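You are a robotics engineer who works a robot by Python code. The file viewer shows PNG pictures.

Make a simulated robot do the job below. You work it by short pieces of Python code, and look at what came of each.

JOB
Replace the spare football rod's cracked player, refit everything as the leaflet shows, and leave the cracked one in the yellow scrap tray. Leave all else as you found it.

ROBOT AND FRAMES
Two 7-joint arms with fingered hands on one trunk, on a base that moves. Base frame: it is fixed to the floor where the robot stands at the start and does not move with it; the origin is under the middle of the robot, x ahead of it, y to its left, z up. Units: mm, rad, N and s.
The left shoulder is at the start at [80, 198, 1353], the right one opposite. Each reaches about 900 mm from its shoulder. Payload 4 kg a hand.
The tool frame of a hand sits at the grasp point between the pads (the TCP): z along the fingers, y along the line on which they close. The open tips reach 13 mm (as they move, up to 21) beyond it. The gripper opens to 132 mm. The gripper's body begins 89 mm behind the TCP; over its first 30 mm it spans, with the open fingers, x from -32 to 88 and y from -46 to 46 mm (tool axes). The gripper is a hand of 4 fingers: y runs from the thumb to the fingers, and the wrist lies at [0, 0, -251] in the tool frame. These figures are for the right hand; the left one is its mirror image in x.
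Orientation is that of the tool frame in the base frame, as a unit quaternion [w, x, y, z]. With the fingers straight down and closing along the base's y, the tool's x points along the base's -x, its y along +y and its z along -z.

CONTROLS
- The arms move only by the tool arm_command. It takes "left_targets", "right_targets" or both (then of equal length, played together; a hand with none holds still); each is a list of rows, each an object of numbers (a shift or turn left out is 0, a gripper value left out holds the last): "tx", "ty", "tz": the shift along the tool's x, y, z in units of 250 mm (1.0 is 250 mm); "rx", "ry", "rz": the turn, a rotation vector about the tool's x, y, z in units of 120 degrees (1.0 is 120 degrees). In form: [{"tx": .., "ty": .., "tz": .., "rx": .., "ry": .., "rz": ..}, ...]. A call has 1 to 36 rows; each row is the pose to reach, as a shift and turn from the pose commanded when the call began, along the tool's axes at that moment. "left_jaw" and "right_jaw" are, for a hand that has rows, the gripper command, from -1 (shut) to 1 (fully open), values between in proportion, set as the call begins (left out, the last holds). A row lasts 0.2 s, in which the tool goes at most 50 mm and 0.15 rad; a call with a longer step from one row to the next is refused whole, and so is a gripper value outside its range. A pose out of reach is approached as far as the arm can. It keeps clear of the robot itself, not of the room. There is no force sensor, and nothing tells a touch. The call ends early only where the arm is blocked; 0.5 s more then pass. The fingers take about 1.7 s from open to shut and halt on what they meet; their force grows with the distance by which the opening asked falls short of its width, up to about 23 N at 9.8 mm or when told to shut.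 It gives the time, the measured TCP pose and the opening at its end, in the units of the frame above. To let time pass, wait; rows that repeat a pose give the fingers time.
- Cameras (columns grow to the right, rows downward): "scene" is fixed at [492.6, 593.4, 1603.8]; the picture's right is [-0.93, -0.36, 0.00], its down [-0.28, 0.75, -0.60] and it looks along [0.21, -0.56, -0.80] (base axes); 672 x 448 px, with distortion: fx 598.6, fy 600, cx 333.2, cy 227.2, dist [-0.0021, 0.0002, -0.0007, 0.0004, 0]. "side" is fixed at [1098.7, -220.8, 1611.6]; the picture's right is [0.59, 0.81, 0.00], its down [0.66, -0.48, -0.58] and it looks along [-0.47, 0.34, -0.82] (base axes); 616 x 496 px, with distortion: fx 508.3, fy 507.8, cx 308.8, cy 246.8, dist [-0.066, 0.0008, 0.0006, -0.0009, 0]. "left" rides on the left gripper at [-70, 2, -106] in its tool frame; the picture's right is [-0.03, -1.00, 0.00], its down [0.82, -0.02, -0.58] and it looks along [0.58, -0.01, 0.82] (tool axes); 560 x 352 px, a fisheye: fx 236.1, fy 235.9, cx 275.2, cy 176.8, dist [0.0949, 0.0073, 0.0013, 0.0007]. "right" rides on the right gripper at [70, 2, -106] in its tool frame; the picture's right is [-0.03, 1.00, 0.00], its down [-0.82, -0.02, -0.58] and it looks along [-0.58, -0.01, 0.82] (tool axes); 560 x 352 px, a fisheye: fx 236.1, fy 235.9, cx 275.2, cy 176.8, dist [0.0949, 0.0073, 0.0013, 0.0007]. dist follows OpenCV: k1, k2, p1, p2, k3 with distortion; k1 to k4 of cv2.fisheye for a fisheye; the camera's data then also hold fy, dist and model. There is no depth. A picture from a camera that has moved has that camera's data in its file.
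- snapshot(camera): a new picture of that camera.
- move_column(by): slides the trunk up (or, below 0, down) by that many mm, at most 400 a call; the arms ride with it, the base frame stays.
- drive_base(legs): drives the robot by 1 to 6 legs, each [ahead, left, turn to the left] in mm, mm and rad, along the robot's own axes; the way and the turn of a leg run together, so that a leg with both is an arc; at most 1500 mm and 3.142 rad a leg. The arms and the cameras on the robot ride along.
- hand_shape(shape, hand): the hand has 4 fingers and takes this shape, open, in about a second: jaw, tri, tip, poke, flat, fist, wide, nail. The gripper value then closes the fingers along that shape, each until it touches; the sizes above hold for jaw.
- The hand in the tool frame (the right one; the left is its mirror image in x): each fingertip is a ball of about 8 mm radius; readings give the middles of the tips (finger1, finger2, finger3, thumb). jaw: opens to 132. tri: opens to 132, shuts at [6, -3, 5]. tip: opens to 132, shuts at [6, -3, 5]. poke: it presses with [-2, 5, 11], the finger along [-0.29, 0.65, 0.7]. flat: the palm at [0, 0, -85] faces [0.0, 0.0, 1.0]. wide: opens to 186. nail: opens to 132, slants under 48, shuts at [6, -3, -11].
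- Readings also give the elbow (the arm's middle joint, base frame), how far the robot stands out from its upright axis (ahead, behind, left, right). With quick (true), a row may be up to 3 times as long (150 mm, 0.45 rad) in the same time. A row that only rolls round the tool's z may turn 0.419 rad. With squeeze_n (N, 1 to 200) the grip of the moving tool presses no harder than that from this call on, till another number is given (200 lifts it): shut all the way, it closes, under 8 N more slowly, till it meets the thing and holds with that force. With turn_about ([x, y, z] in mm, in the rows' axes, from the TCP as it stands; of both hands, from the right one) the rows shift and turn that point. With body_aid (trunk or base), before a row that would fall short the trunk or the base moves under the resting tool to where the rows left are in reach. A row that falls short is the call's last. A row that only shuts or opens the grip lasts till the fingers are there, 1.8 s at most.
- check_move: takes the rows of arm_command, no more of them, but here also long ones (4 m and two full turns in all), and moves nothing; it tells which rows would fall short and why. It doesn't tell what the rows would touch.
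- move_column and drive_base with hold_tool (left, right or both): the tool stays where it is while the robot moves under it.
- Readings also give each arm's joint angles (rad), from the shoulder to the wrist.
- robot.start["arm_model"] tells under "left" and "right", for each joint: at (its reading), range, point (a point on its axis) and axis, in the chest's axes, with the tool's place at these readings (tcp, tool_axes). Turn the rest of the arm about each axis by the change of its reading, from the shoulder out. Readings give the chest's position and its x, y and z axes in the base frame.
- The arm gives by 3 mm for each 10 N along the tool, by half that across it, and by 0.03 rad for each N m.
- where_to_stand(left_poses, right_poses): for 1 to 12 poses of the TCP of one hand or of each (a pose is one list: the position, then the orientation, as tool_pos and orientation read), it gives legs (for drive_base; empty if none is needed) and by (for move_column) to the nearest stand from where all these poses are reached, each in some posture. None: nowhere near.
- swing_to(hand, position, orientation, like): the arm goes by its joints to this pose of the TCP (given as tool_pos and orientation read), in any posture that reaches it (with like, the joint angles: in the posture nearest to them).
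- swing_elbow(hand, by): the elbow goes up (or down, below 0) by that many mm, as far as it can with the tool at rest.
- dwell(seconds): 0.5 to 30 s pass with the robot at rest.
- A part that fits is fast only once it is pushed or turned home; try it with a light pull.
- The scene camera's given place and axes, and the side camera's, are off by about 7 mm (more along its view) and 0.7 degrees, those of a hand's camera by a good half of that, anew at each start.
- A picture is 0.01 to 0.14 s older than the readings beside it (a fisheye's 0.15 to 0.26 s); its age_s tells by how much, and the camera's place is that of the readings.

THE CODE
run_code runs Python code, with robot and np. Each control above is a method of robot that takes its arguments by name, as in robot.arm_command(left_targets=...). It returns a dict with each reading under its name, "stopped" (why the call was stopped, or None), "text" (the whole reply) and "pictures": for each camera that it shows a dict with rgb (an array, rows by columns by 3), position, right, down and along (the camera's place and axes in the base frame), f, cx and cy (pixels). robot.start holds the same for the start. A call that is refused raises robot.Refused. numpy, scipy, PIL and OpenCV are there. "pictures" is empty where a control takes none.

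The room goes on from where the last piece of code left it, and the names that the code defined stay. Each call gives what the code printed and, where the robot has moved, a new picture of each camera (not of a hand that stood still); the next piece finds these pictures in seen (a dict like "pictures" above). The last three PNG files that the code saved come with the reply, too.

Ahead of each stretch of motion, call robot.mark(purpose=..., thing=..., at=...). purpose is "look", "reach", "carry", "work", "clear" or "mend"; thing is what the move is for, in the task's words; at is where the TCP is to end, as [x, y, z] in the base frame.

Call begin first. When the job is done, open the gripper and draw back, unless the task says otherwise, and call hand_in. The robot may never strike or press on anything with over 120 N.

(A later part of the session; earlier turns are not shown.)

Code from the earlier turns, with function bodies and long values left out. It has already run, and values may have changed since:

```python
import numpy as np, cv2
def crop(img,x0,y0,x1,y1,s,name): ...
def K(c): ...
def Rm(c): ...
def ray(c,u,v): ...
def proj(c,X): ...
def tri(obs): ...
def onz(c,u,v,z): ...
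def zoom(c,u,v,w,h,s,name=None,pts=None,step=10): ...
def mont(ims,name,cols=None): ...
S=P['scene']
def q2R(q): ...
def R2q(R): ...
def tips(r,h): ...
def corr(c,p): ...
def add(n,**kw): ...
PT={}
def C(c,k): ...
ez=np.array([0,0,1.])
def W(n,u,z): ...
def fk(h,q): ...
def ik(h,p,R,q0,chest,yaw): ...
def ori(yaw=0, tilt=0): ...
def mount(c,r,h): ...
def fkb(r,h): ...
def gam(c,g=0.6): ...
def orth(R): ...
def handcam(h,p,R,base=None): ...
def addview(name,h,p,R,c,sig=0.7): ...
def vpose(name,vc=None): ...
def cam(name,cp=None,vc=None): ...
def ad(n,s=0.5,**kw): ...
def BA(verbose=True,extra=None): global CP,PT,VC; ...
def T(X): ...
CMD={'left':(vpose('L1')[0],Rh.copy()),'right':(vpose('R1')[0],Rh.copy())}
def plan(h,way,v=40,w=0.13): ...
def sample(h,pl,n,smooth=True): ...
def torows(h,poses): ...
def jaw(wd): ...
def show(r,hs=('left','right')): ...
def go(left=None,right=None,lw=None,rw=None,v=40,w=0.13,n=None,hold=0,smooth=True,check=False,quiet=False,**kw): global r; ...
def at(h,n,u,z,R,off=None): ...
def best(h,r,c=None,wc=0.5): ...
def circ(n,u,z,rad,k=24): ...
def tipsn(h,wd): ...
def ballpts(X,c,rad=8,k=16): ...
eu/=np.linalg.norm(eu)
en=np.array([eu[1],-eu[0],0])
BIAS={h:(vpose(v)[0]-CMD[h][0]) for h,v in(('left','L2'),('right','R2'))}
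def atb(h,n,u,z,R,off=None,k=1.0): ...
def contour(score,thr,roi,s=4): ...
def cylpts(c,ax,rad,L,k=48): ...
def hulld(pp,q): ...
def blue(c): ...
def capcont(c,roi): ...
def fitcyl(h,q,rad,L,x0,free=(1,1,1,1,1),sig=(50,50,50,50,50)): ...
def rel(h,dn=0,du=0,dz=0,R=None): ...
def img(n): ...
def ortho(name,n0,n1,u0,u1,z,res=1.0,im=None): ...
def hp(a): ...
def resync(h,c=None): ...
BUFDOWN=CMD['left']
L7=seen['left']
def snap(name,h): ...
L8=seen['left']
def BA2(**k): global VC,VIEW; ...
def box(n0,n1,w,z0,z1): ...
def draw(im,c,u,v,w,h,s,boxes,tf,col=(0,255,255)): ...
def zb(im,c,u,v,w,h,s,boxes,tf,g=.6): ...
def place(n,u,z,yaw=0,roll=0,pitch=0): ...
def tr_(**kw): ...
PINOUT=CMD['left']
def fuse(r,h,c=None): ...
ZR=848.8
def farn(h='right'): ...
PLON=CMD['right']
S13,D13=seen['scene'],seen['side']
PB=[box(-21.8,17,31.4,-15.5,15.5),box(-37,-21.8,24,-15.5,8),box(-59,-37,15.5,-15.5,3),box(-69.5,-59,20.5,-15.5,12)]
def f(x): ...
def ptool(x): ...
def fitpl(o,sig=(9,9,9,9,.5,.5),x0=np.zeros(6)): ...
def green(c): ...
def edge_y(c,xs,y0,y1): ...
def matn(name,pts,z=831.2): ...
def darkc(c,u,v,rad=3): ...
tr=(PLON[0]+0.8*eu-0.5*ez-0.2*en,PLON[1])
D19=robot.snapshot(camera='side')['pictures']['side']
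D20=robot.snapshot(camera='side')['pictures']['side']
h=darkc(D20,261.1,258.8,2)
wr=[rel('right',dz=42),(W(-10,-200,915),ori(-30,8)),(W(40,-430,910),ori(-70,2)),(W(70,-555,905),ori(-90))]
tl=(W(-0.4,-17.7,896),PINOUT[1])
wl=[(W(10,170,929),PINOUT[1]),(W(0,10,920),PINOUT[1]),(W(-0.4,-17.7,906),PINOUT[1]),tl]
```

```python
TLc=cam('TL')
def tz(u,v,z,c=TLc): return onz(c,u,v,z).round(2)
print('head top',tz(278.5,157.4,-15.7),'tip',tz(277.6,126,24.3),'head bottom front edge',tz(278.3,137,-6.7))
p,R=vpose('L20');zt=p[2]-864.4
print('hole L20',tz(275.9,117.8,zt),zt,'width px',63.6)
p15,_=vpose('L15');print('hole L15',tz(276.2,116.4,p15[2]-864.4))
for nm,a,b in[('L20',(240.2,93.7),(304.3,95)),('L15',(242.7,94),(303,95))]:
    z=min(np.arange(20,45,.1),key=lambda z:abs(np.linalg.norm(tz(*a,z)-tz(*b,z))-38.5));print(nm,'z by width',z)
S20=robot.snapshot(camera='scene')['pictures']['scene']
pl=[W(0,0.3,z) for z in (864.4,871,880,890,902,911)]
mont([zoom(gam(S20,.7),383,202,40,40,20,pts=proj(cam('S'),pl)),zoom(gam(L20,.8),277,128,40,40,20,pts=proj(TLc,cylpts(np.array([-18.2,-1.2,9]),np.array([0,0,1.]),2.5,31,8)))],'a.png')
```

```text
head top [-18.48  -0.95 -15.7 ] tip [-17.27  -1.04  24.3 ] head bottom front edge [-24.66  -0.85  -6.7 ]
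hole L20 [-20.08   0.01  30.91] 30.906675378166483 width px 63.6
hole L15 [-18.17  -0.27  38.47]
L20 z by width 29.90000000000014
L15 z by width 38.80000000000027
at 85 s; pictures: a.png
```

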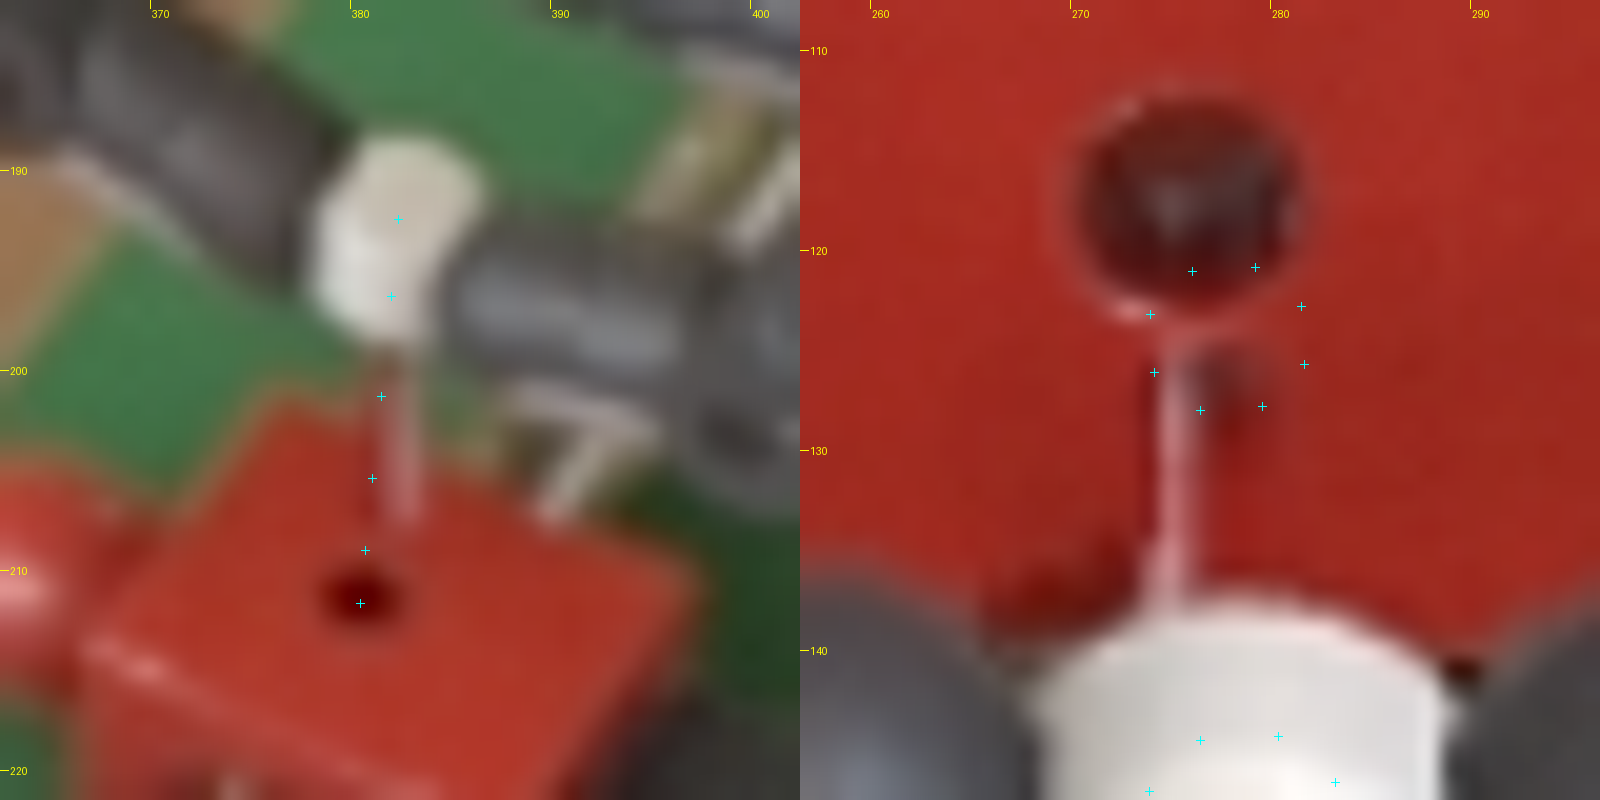

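```python
robot.mark(purpose="work",thing="pin: press it through player and rod",at=list(rel('left',-1,2.4,-30)[0]))
go(left=[rel('left',-1.0,2.6,-2.5),rel('left',-1.0,2.6,-9),rel('left',-1.0,2.2,-17)],v=3.5,smooth=False)
snap('L21','left')
mont([zoom(gam(L20,.7),277,135,80,90,10),zoom(gam(L21,.7),277,135,80,90,10)],'a.png')
```

```text
t 88.0 stopped None chest z 1351.7
left at [ -1.6 -16.2 877.3] meas-cmd [-0.2 -0.7 -1.7] rot [0.07 0.09 0.15] w 3.1 
  tips [[-17.9, 9.9, -11.2], [17.4, 6.4, -12.6], [18.0, -6.1, -11.6], [-18.3, -11.9, -10.8]] 
  q [-0.197, -0.419, 0.85, 1.485, 2.18, 2.468, -0.761]
at 88 s; pictures: scene, left, side, a.png
```

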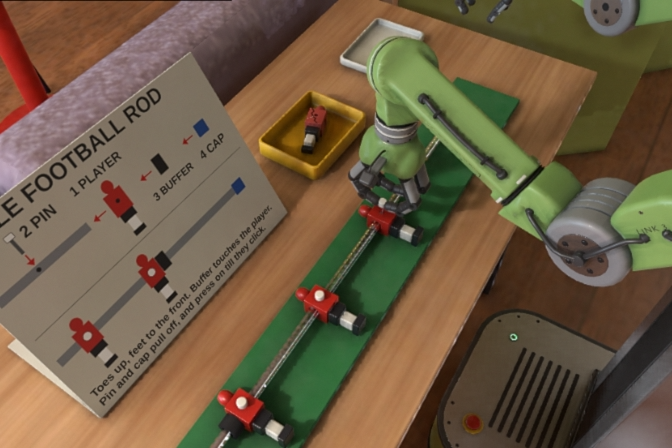

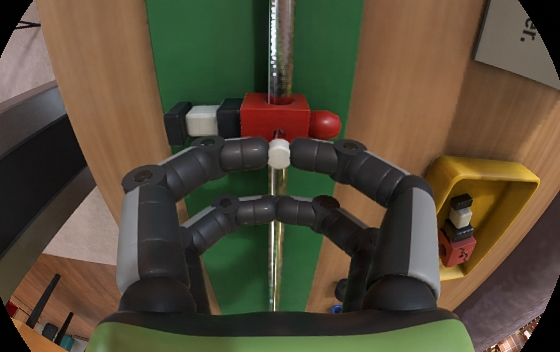

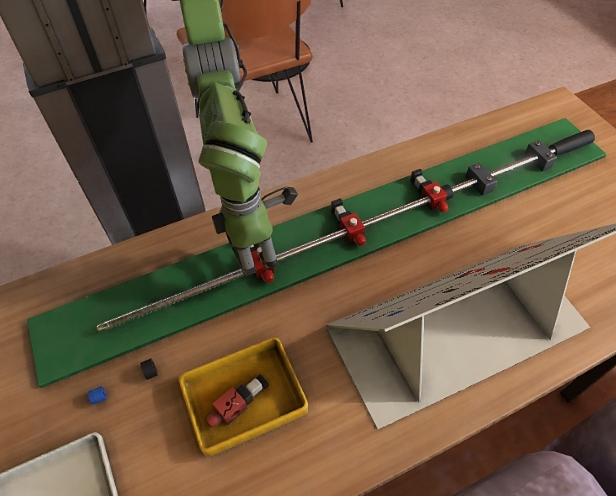

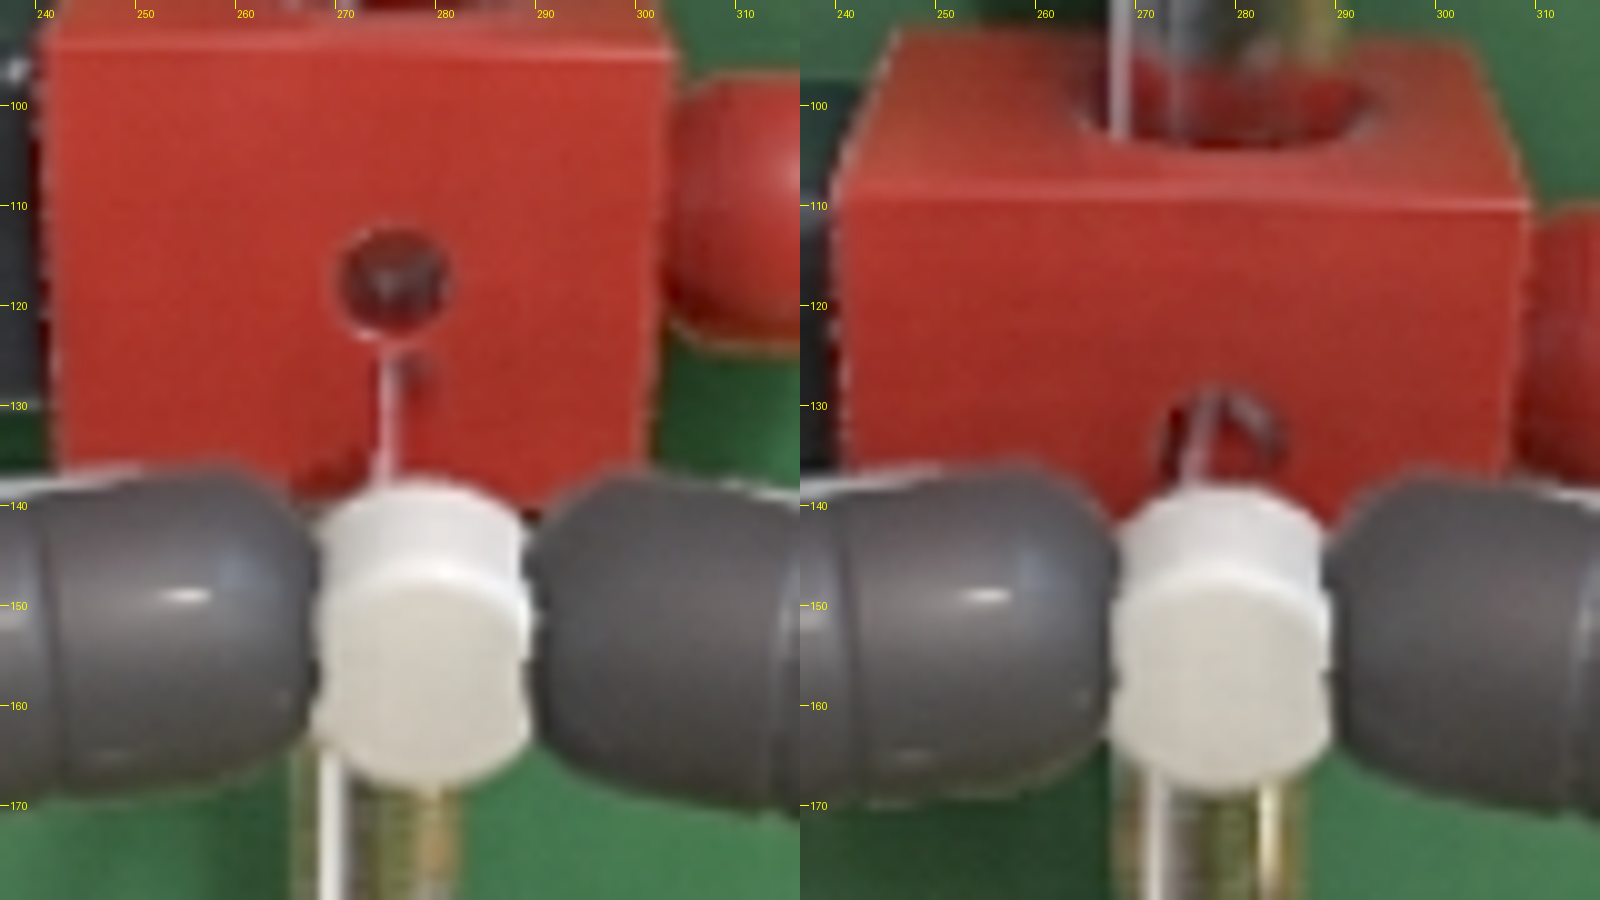

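```python
go(left=[rel('left',0,-0.4,-16.5)],n=5)
snap('L22','left')
S22=robot.snapshot(camera='scene')['pictures']['scene']
pl=[W(0,0.2,z) for z in (873.4,878.4,883.4)]
mont([zoom(gam(L14,.7),277,140,80,90,8),zoom(gam(L22,.7),277,140,80,90,8),zoom(gam(S22,.7),383,208,36,40,18,pts=proj(cam('S'),pl))],'a.png')
```

```text
t 89.4 stopped None chest z 1351.7
left at [ -1.1 -15.7 863.9] meas-cmd [0.3 0.2 1.4] rot [ 0.34 -0.13  0.06] w 4.4 
  tips [[-18.1, 9.8, -13.3], [17.4, 6.4, -12.6], [18.0, -6.1, -11.6], [-18.5, -12.0, -12.2]] 
  q [-0.199, -0.398, 0.794, 1.489, 2.222, 2.407, -0.714]
at 89 s; pictures: scene, left, side, a.png
```

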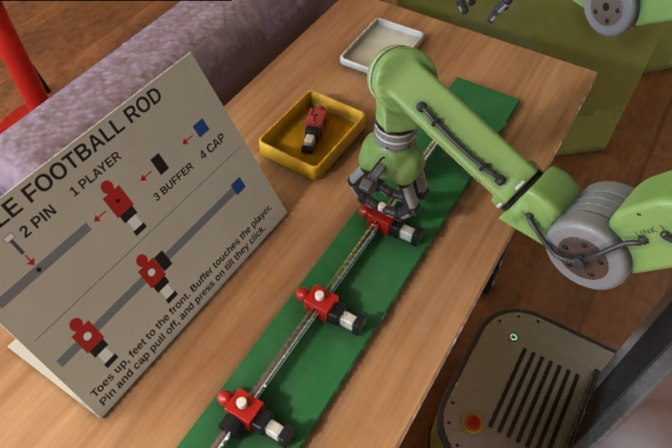

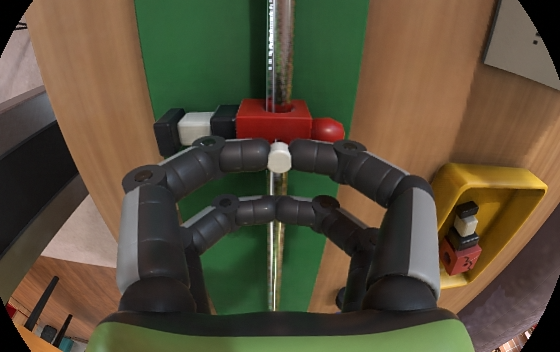

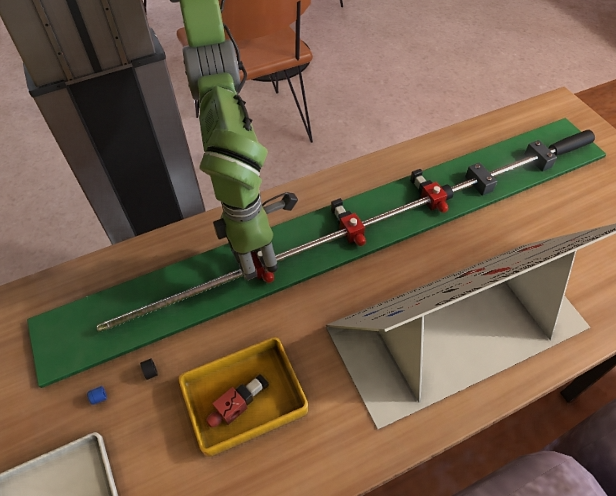

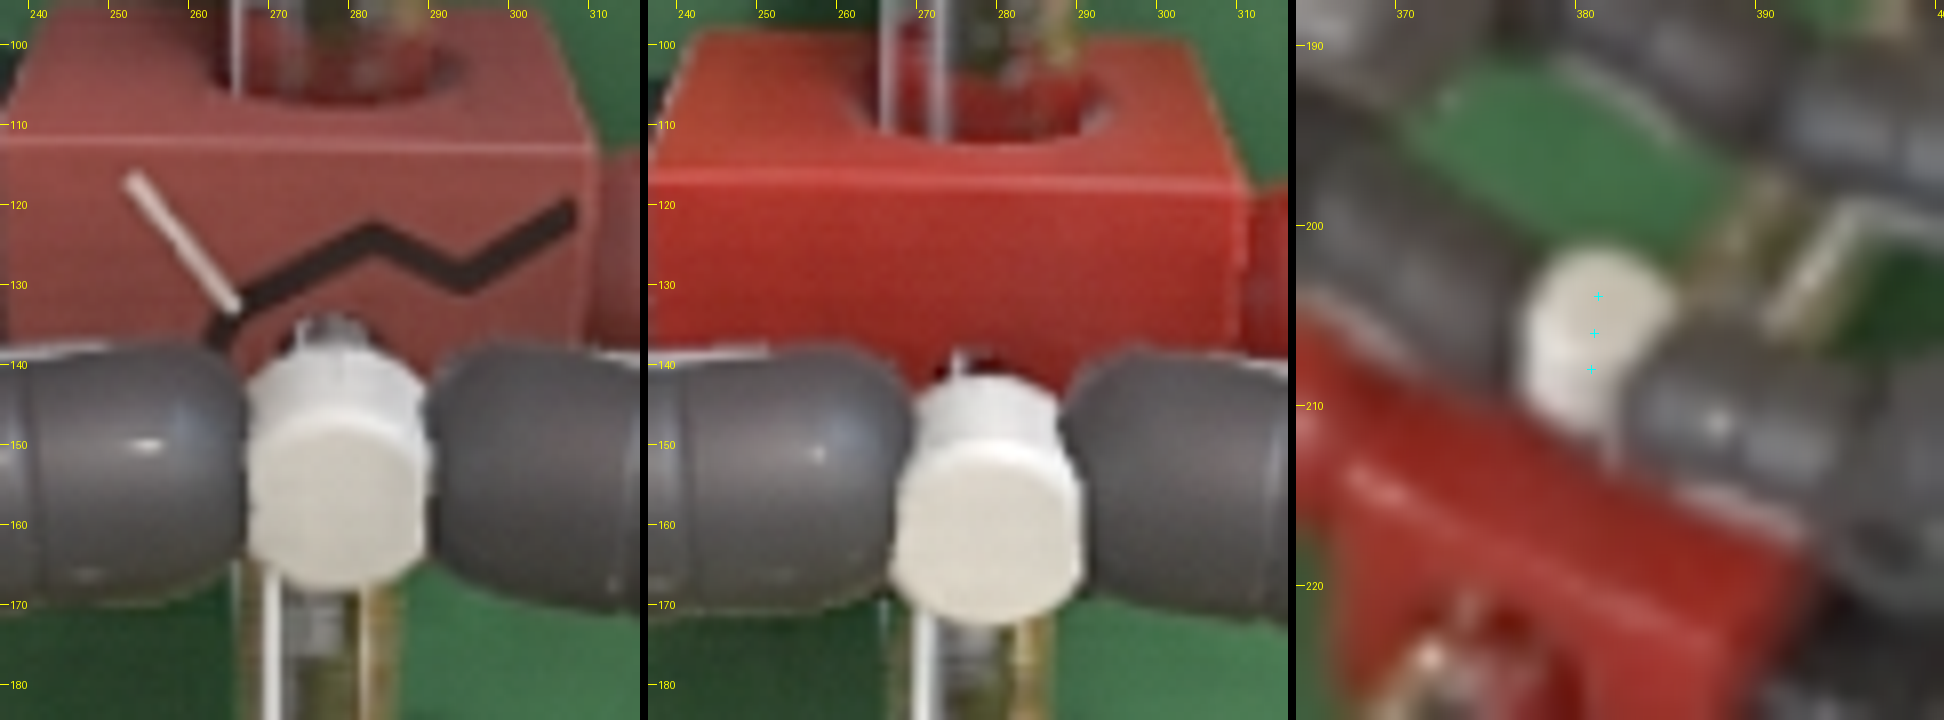

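```python
robot.mark(purpose="work",thing="pin: press it home from above",at=list(rel('left',0,0,5)[0]))
c0=CMD['left']
go(left=[rel('left',0,0,2)],lw=19,n=1,hold=1)
go(left=[rel('left',0.5,-0.6,22)],n=3)
go(left=[rel('left')],lw=0,n=1)
snap('L23','left')
S23=robot.snapshot(camera='scene')['pictures']['scene']
mont([zoom(gam(L23,.7),277,140,90,90,9,pts=proj(cam('L23'),pl)),zoom(gam(S23,.7),383,204,40,44,18,pts=proj(cam('S'),pl))],'a.png')
```

```text
t 90.8 stopped None chest z 1351.7
left at [ -1.9 -16.  863.9] meas-cmd [-0.5 -0.1 -0.6] rot [0.   0.   0.15] w 18.1 
  tips [[-17.3, 17.1, -11.4], [18.3, 17.6, -11.3], [18.3, -17.6, -11.7], [-18.6, -16.6, -9.6]] 
  q [-0.199, -0.401, 0.798, 1.491, 2.222, 2.412, -0.719]
t 91.9 stopped None chest z 1351.7
left at [ -0.7 -16.9 888.2] meas-cmd [ 0.2 -0.4  1.7] rot [0.   0.   0.15] w 17.9 
  tips [[-17.3, 17.1, -11.4], [18.3, 17.6, -11.3], [18.3, -16.8, -10.0], [-18.6, -16.6, -9.6]] 
  q [-0.201, -0.429, 0.888, 1.478, 2.147, 2.512, -0.792]
t 93.2 stopped None chest z 1351.7
left at [ -0.9 -16.8 888. ] meas-cmd [ 0.  -0.3  1.5] rot [0.   0.   0.15] w 0.1 
  tips [[-17.7, 5.1, -11.6], [18.3, 6.1, -10.5], [18.0, -4.9, -10.8], [-18.3, -6.4, -11.0]] 
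  q [-0.201, -0.429, 0.888, 1.477, 2.147, 2.513, -0.791]
at 93 s; pictures: scene, left, side, a.png
```

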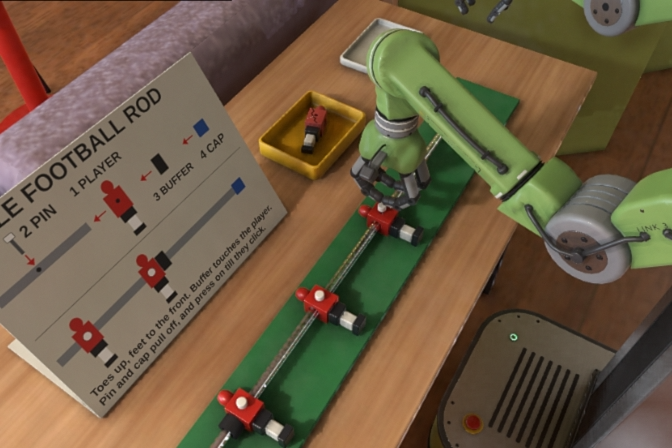

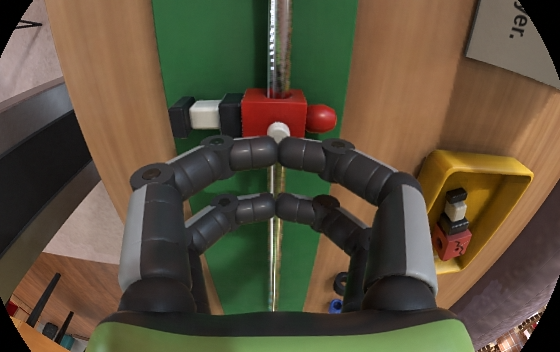

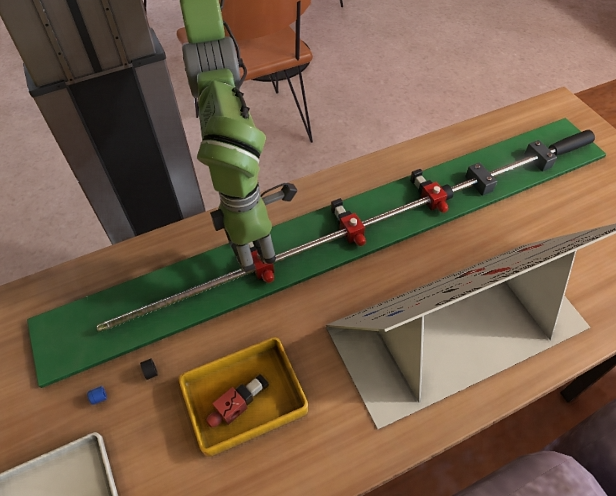

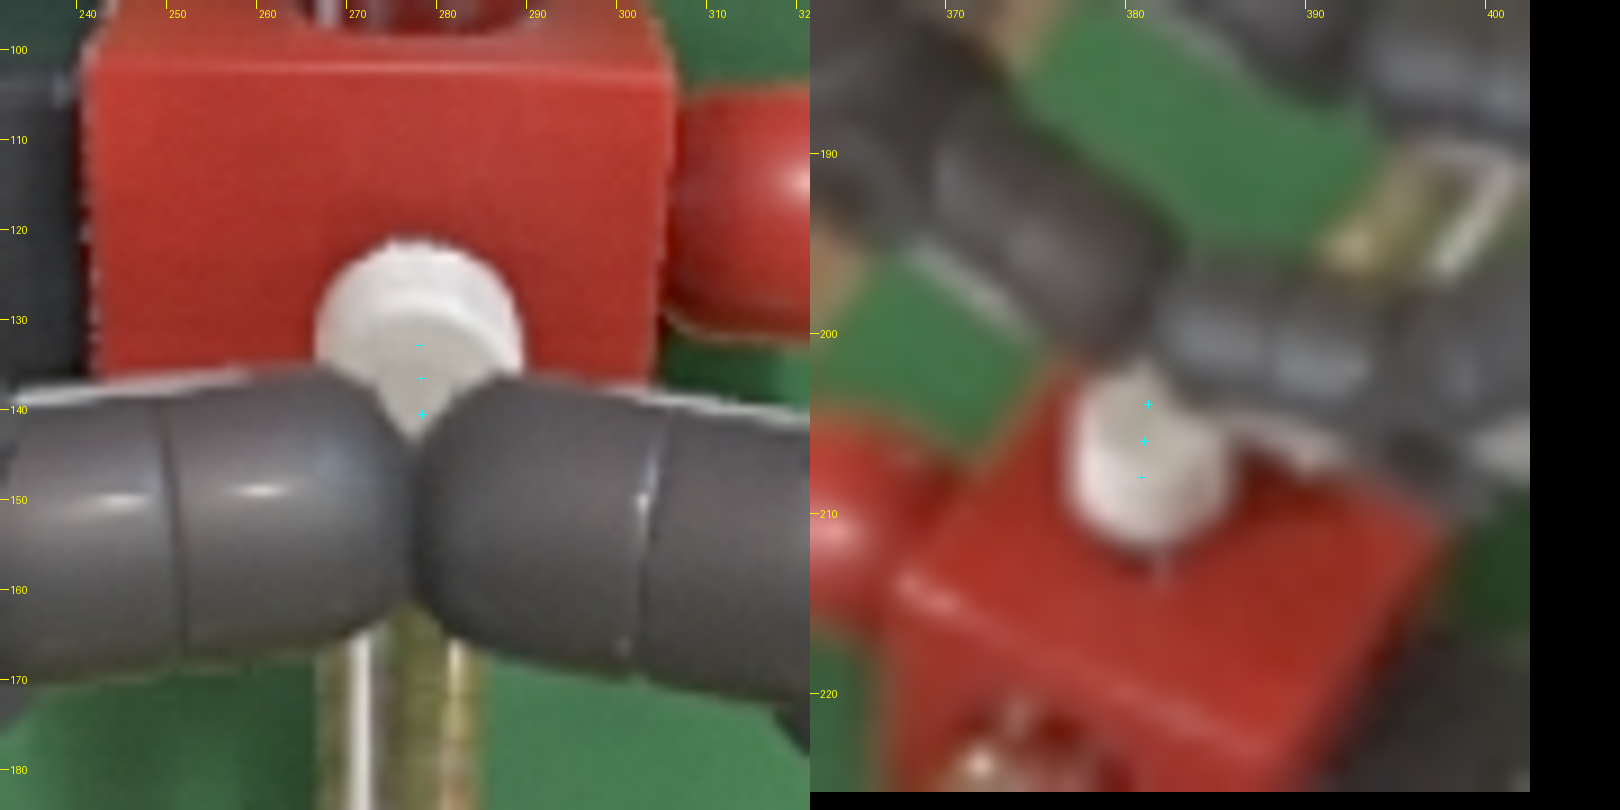

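```python
go(left=[rel('left',0,-1.0,-6),rel('left',-0.3,-1.2,-22.5)],v=4,smooth=False,hold=1)
snap('L24','left')
S24=robot.snapshot(camera='scene')['pictures']['scene']
mont([zoom(gam(L24,.7),277,140,90,90,9,pts=proj(cam('L24'),pl)),zoom(gam(S24,.7),383,206,40,44,18,pts=proj(cam('S'),pl)),zoom(gam(S,.7),383,206,40,44,18,pts=proj(cam('S'),pl))],'a.png',2)
```

```text
t 95.1 stopped None chest z 1351.8
left at [ -2.3 -18.3 869.1] meas-cmd [-1.1 -0.6  5.1] rot [ 0.35 -0.29  0.39] w 0.1 
  tips [[-17.5, 5.1, -11.7], [17.1, 4.7, -11.4], [18.0, -4.9, -10.8], [-18.6, -5.2, -11.8]] 
  q [-0.208, -0.398, 0.805, 1.489, 2.206, 2.426, -0.717]
at 95 s; pictures: scene, left, side, a.png
```

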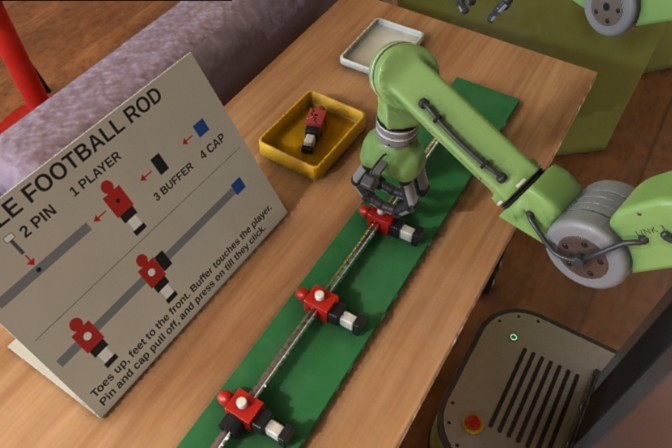

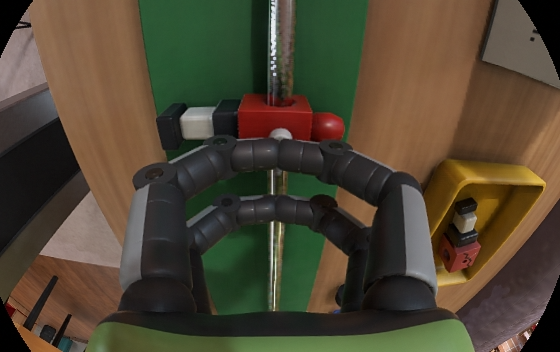

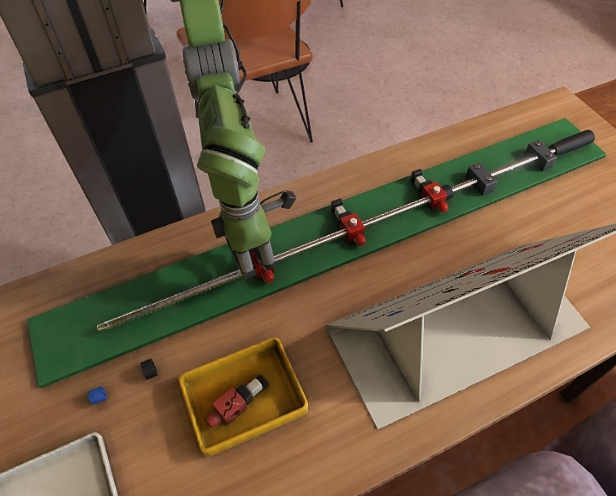

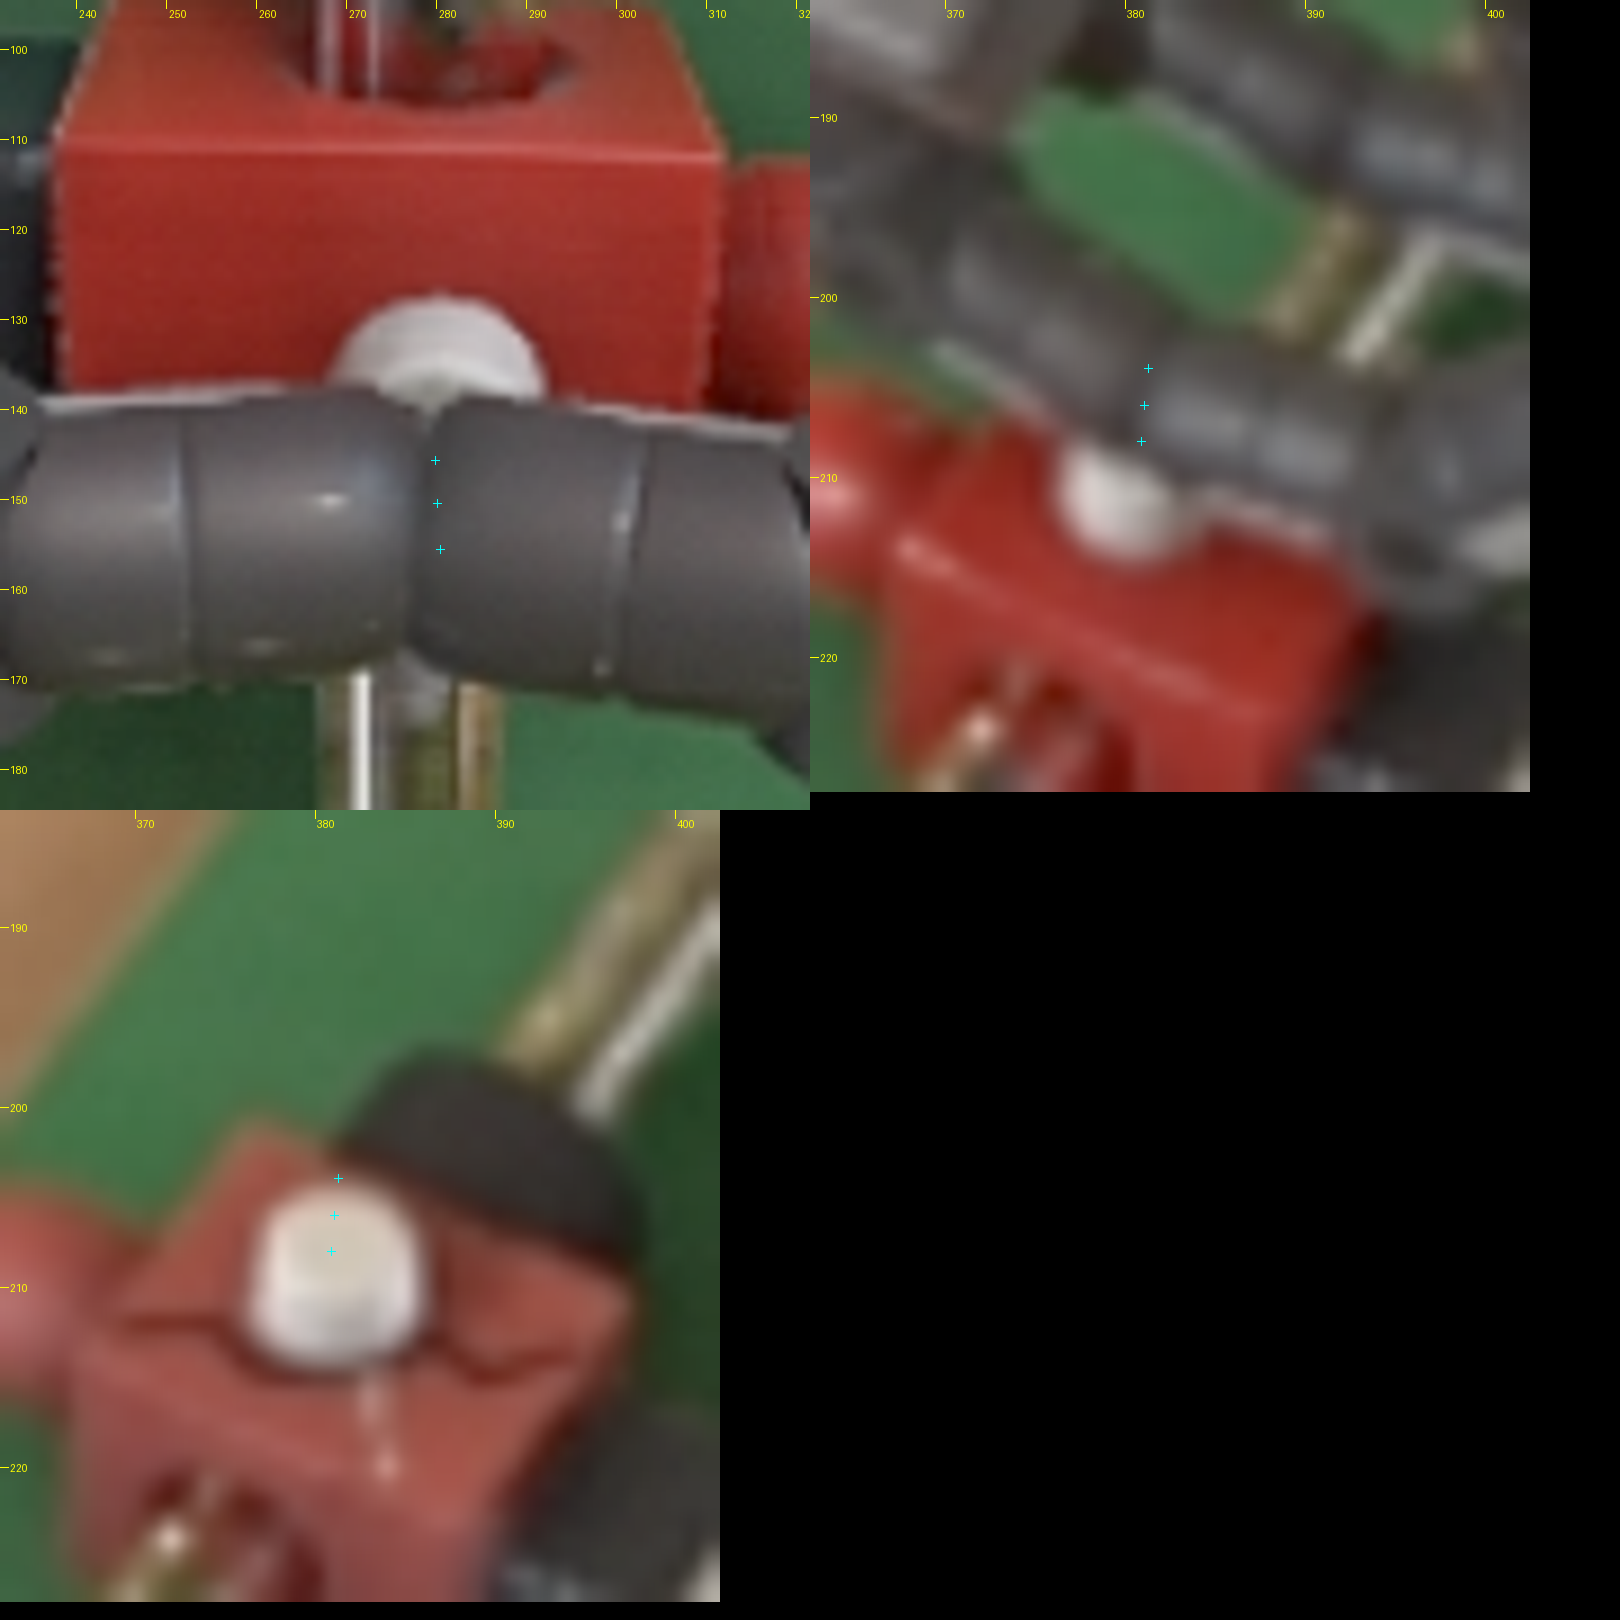

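```python
go(left=[rel('left',0.5,0,-3)],n=2)
tl=(W(0,-17,919),CMD['left'][1])
robot.mark(purpose="clear",thing="pin",at=list(tl[0]))
go(left=[rel('left',0,0,15),tl],v=20,lw=48)
r=robot.hand_shape(shape='tip',hand='left');show(r,['left'])
snap('L25','left')
S25=robot.snapshot(camera='scene')['pictures']['scene'];D25=robot.snapshot(camera='side')['pictures']['side']
mont([zoom(gam(L8,.7),274,108,70,70,11),zoom(gam(L25,.7),274,108,70,70,11),zoom(gam(S,.7),383,210,40,40,19),zoom(gam(S25,.7),383,210,40,40,19)],'a.png',2)
```

```text
t 95.8 stopped None chest z 1352.1
left at [ -1.7 -17.6 868.6] meas-cmd [-1.   0.1  7.6] rot [ 0.46 -0.53  0.23] w 0.1 
  tips [[-17.6, 4.9, -13.4], [17.1, 4.7, -11.4], [18.0, -4.9, -10.8], [-18.3, -5.0, -13.1]] 
  q [-0.209, -0.393, 0.798, 1.489, 2.21, 2.417, -0.709]
t 97.2 stopped None chest z 1351.7
left at [ -0.7 -18.1 919.2] meas-cmd [-0.7 -1.1  0.2] rot [0.16 0.01 0.15] w 48.9 
  tips [[-18.1, 31.9, -11.4], [17.6, 31.1, -10.9], [17.8, -31.8, -10.9], [-17.7, -31.9, -11.2]] 
  q [-0.204, -0.476, 1.031, 1.44, 2.039, 2.644, -0.895]
t 98.1 stopped None chest z 1351.7
left at [ -1.  -18.1 919. ] meas-cmd [-1.  -1.1  0. ] rot [0.16 0.01 0.15] w 128.9 
  tips [[-18.8, 74.4, 5.1], [18.7, 73.6, 5.8], [18.4, -72.9, 5.1], [-17.3, -72.4, 5.8]] 
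  q [-0.204, -0.476, 1.031, 1.438, 2.039, 2.644, -0.895]
at 98 s; pictures: scene, left, side, a.png
```

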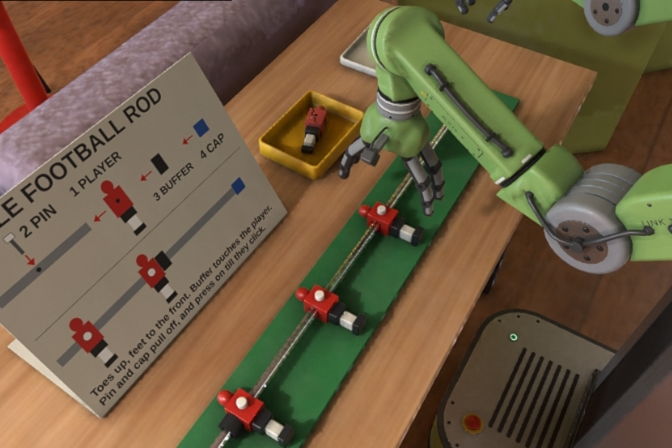

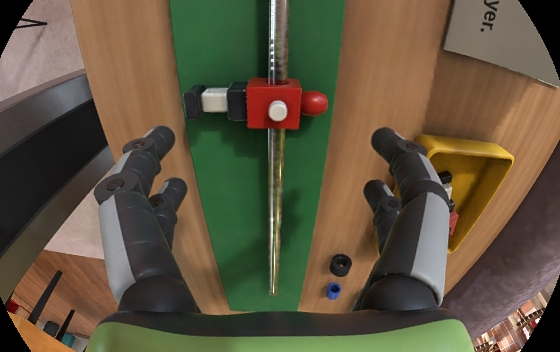

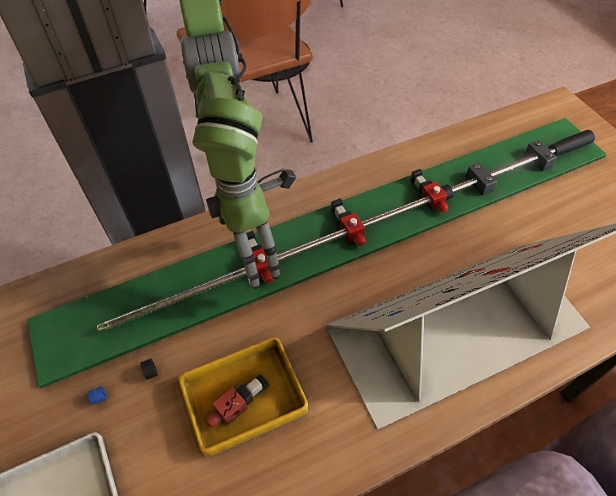

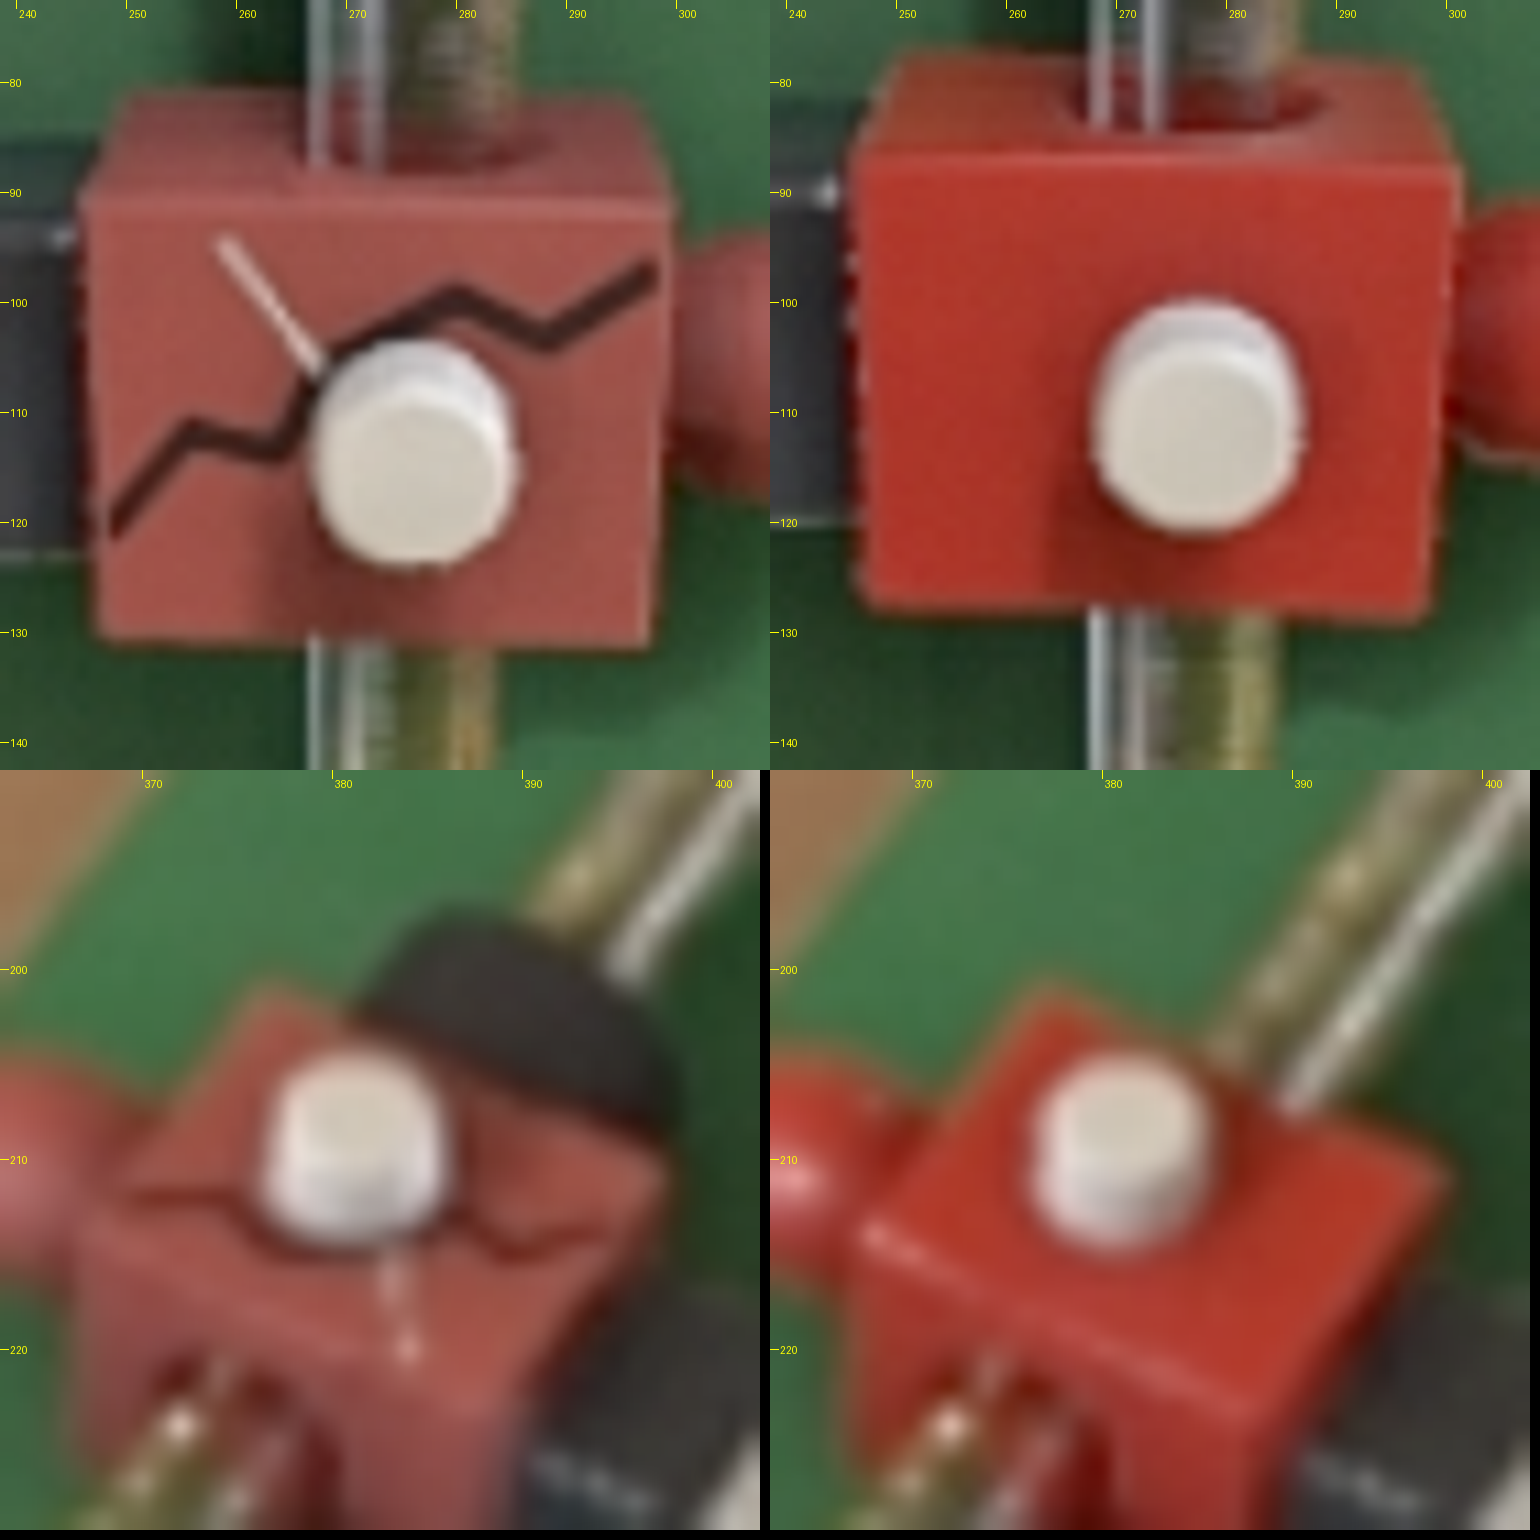

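```python
print(T(vpose('L7')[0]),T(BUFDOWN[0]))
BIAS['left']=-0.6*en-1.0*eu+0.2*ez
tl=(W(99.8,-259.2,838.9)-BIAS['left'],BUFDOWN[1])
robot.mark(purpose="reach",thing="buffer",at=list(tl[0]))
go(left=[(W(55,-150,915),tl[1]),(tl[0]+45*ez+8*eu-3*en,tl[1]),(tl[0]+16*ez,tl[1]),tl],v=28,lw=48)
snap('L26','left')
mont([zoom(gam(L7,.6),277,175,130,170,6),zoom(gam(L26,.6),277,175,130,170,6)],'a.png')
```

```text
[  99.7 -260.   838.5] [ 100.  -257.8  838.5]
t 101.1 stopped None chest z 1351.7
left at [ 101.2 -257.5  837.4] meas-cmd [ 0.8  0.7 -1.3] rot [0.07 0.09 0.15] w 47.0 
  tips [[-17.7, 31.6, 4.6], [18.5, 32.0, 4.5], [18.3, -31.8, 5.0], [-18.1, -31.6, 4.5]] 
  q [-0.621, 0.501, 0.248, 0.888, 2.475, 2.004, -0.04]
at 101 s; pictures: scene, left, side, a.png
```

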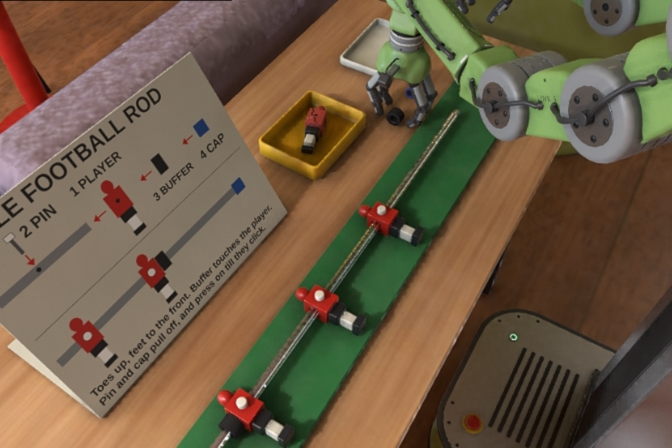

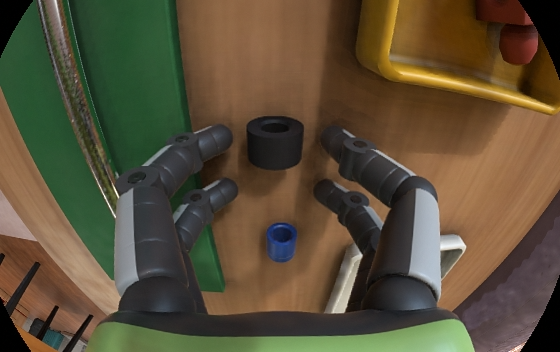

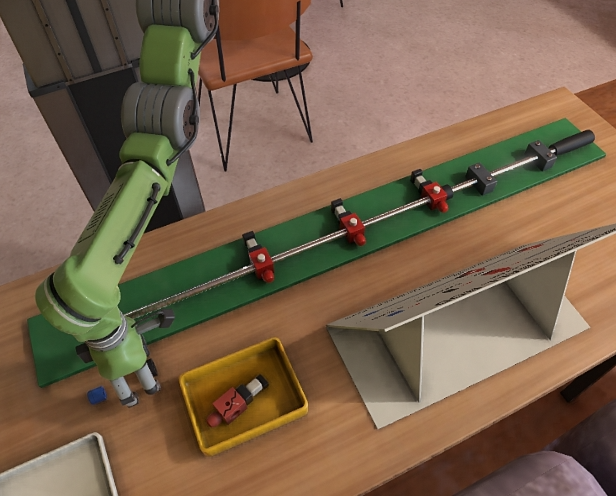

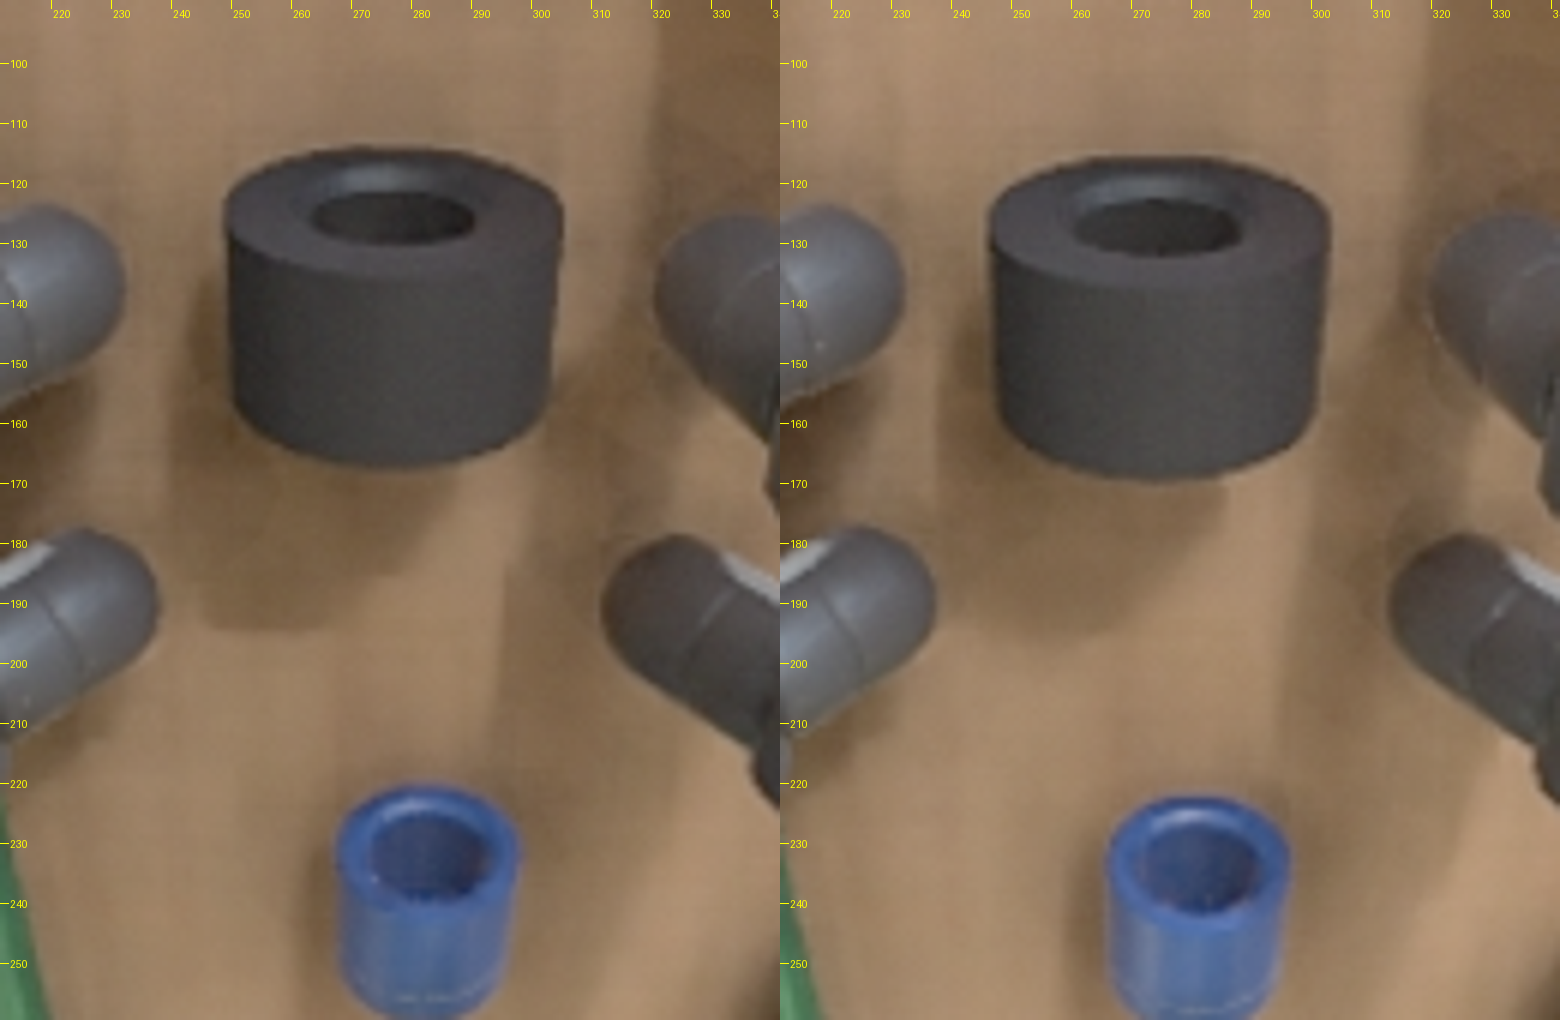

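```python
go(left=[rel('left',-0.8,-1.6,0.2)],lw=25,n=1,hold=4,squeeze_n=6)
snap('L27','left')
zoom(gam(L27,.6),277,165,150,130,7,'a.png')
```

```text
t 102.5 stopped None chest z 1351.7
left at [  99.1 -260.5  836.9] meas-cmd [-0.5 -0.7 -2. ] rot [0.16 0.01 0.15] w 25.4 
  tips [[-18.0, 20.1, 5.1], [17.9, 14.4, 3.0], [18.2, -15.6, 2.7], [-18.2, -20.7, 5.0]] 
  q [-0.625, 0.499, 0.248, 0.89, 2.475, 2.004, -0.037]
at 102 s; pictures: scene, left, side, a.png
```

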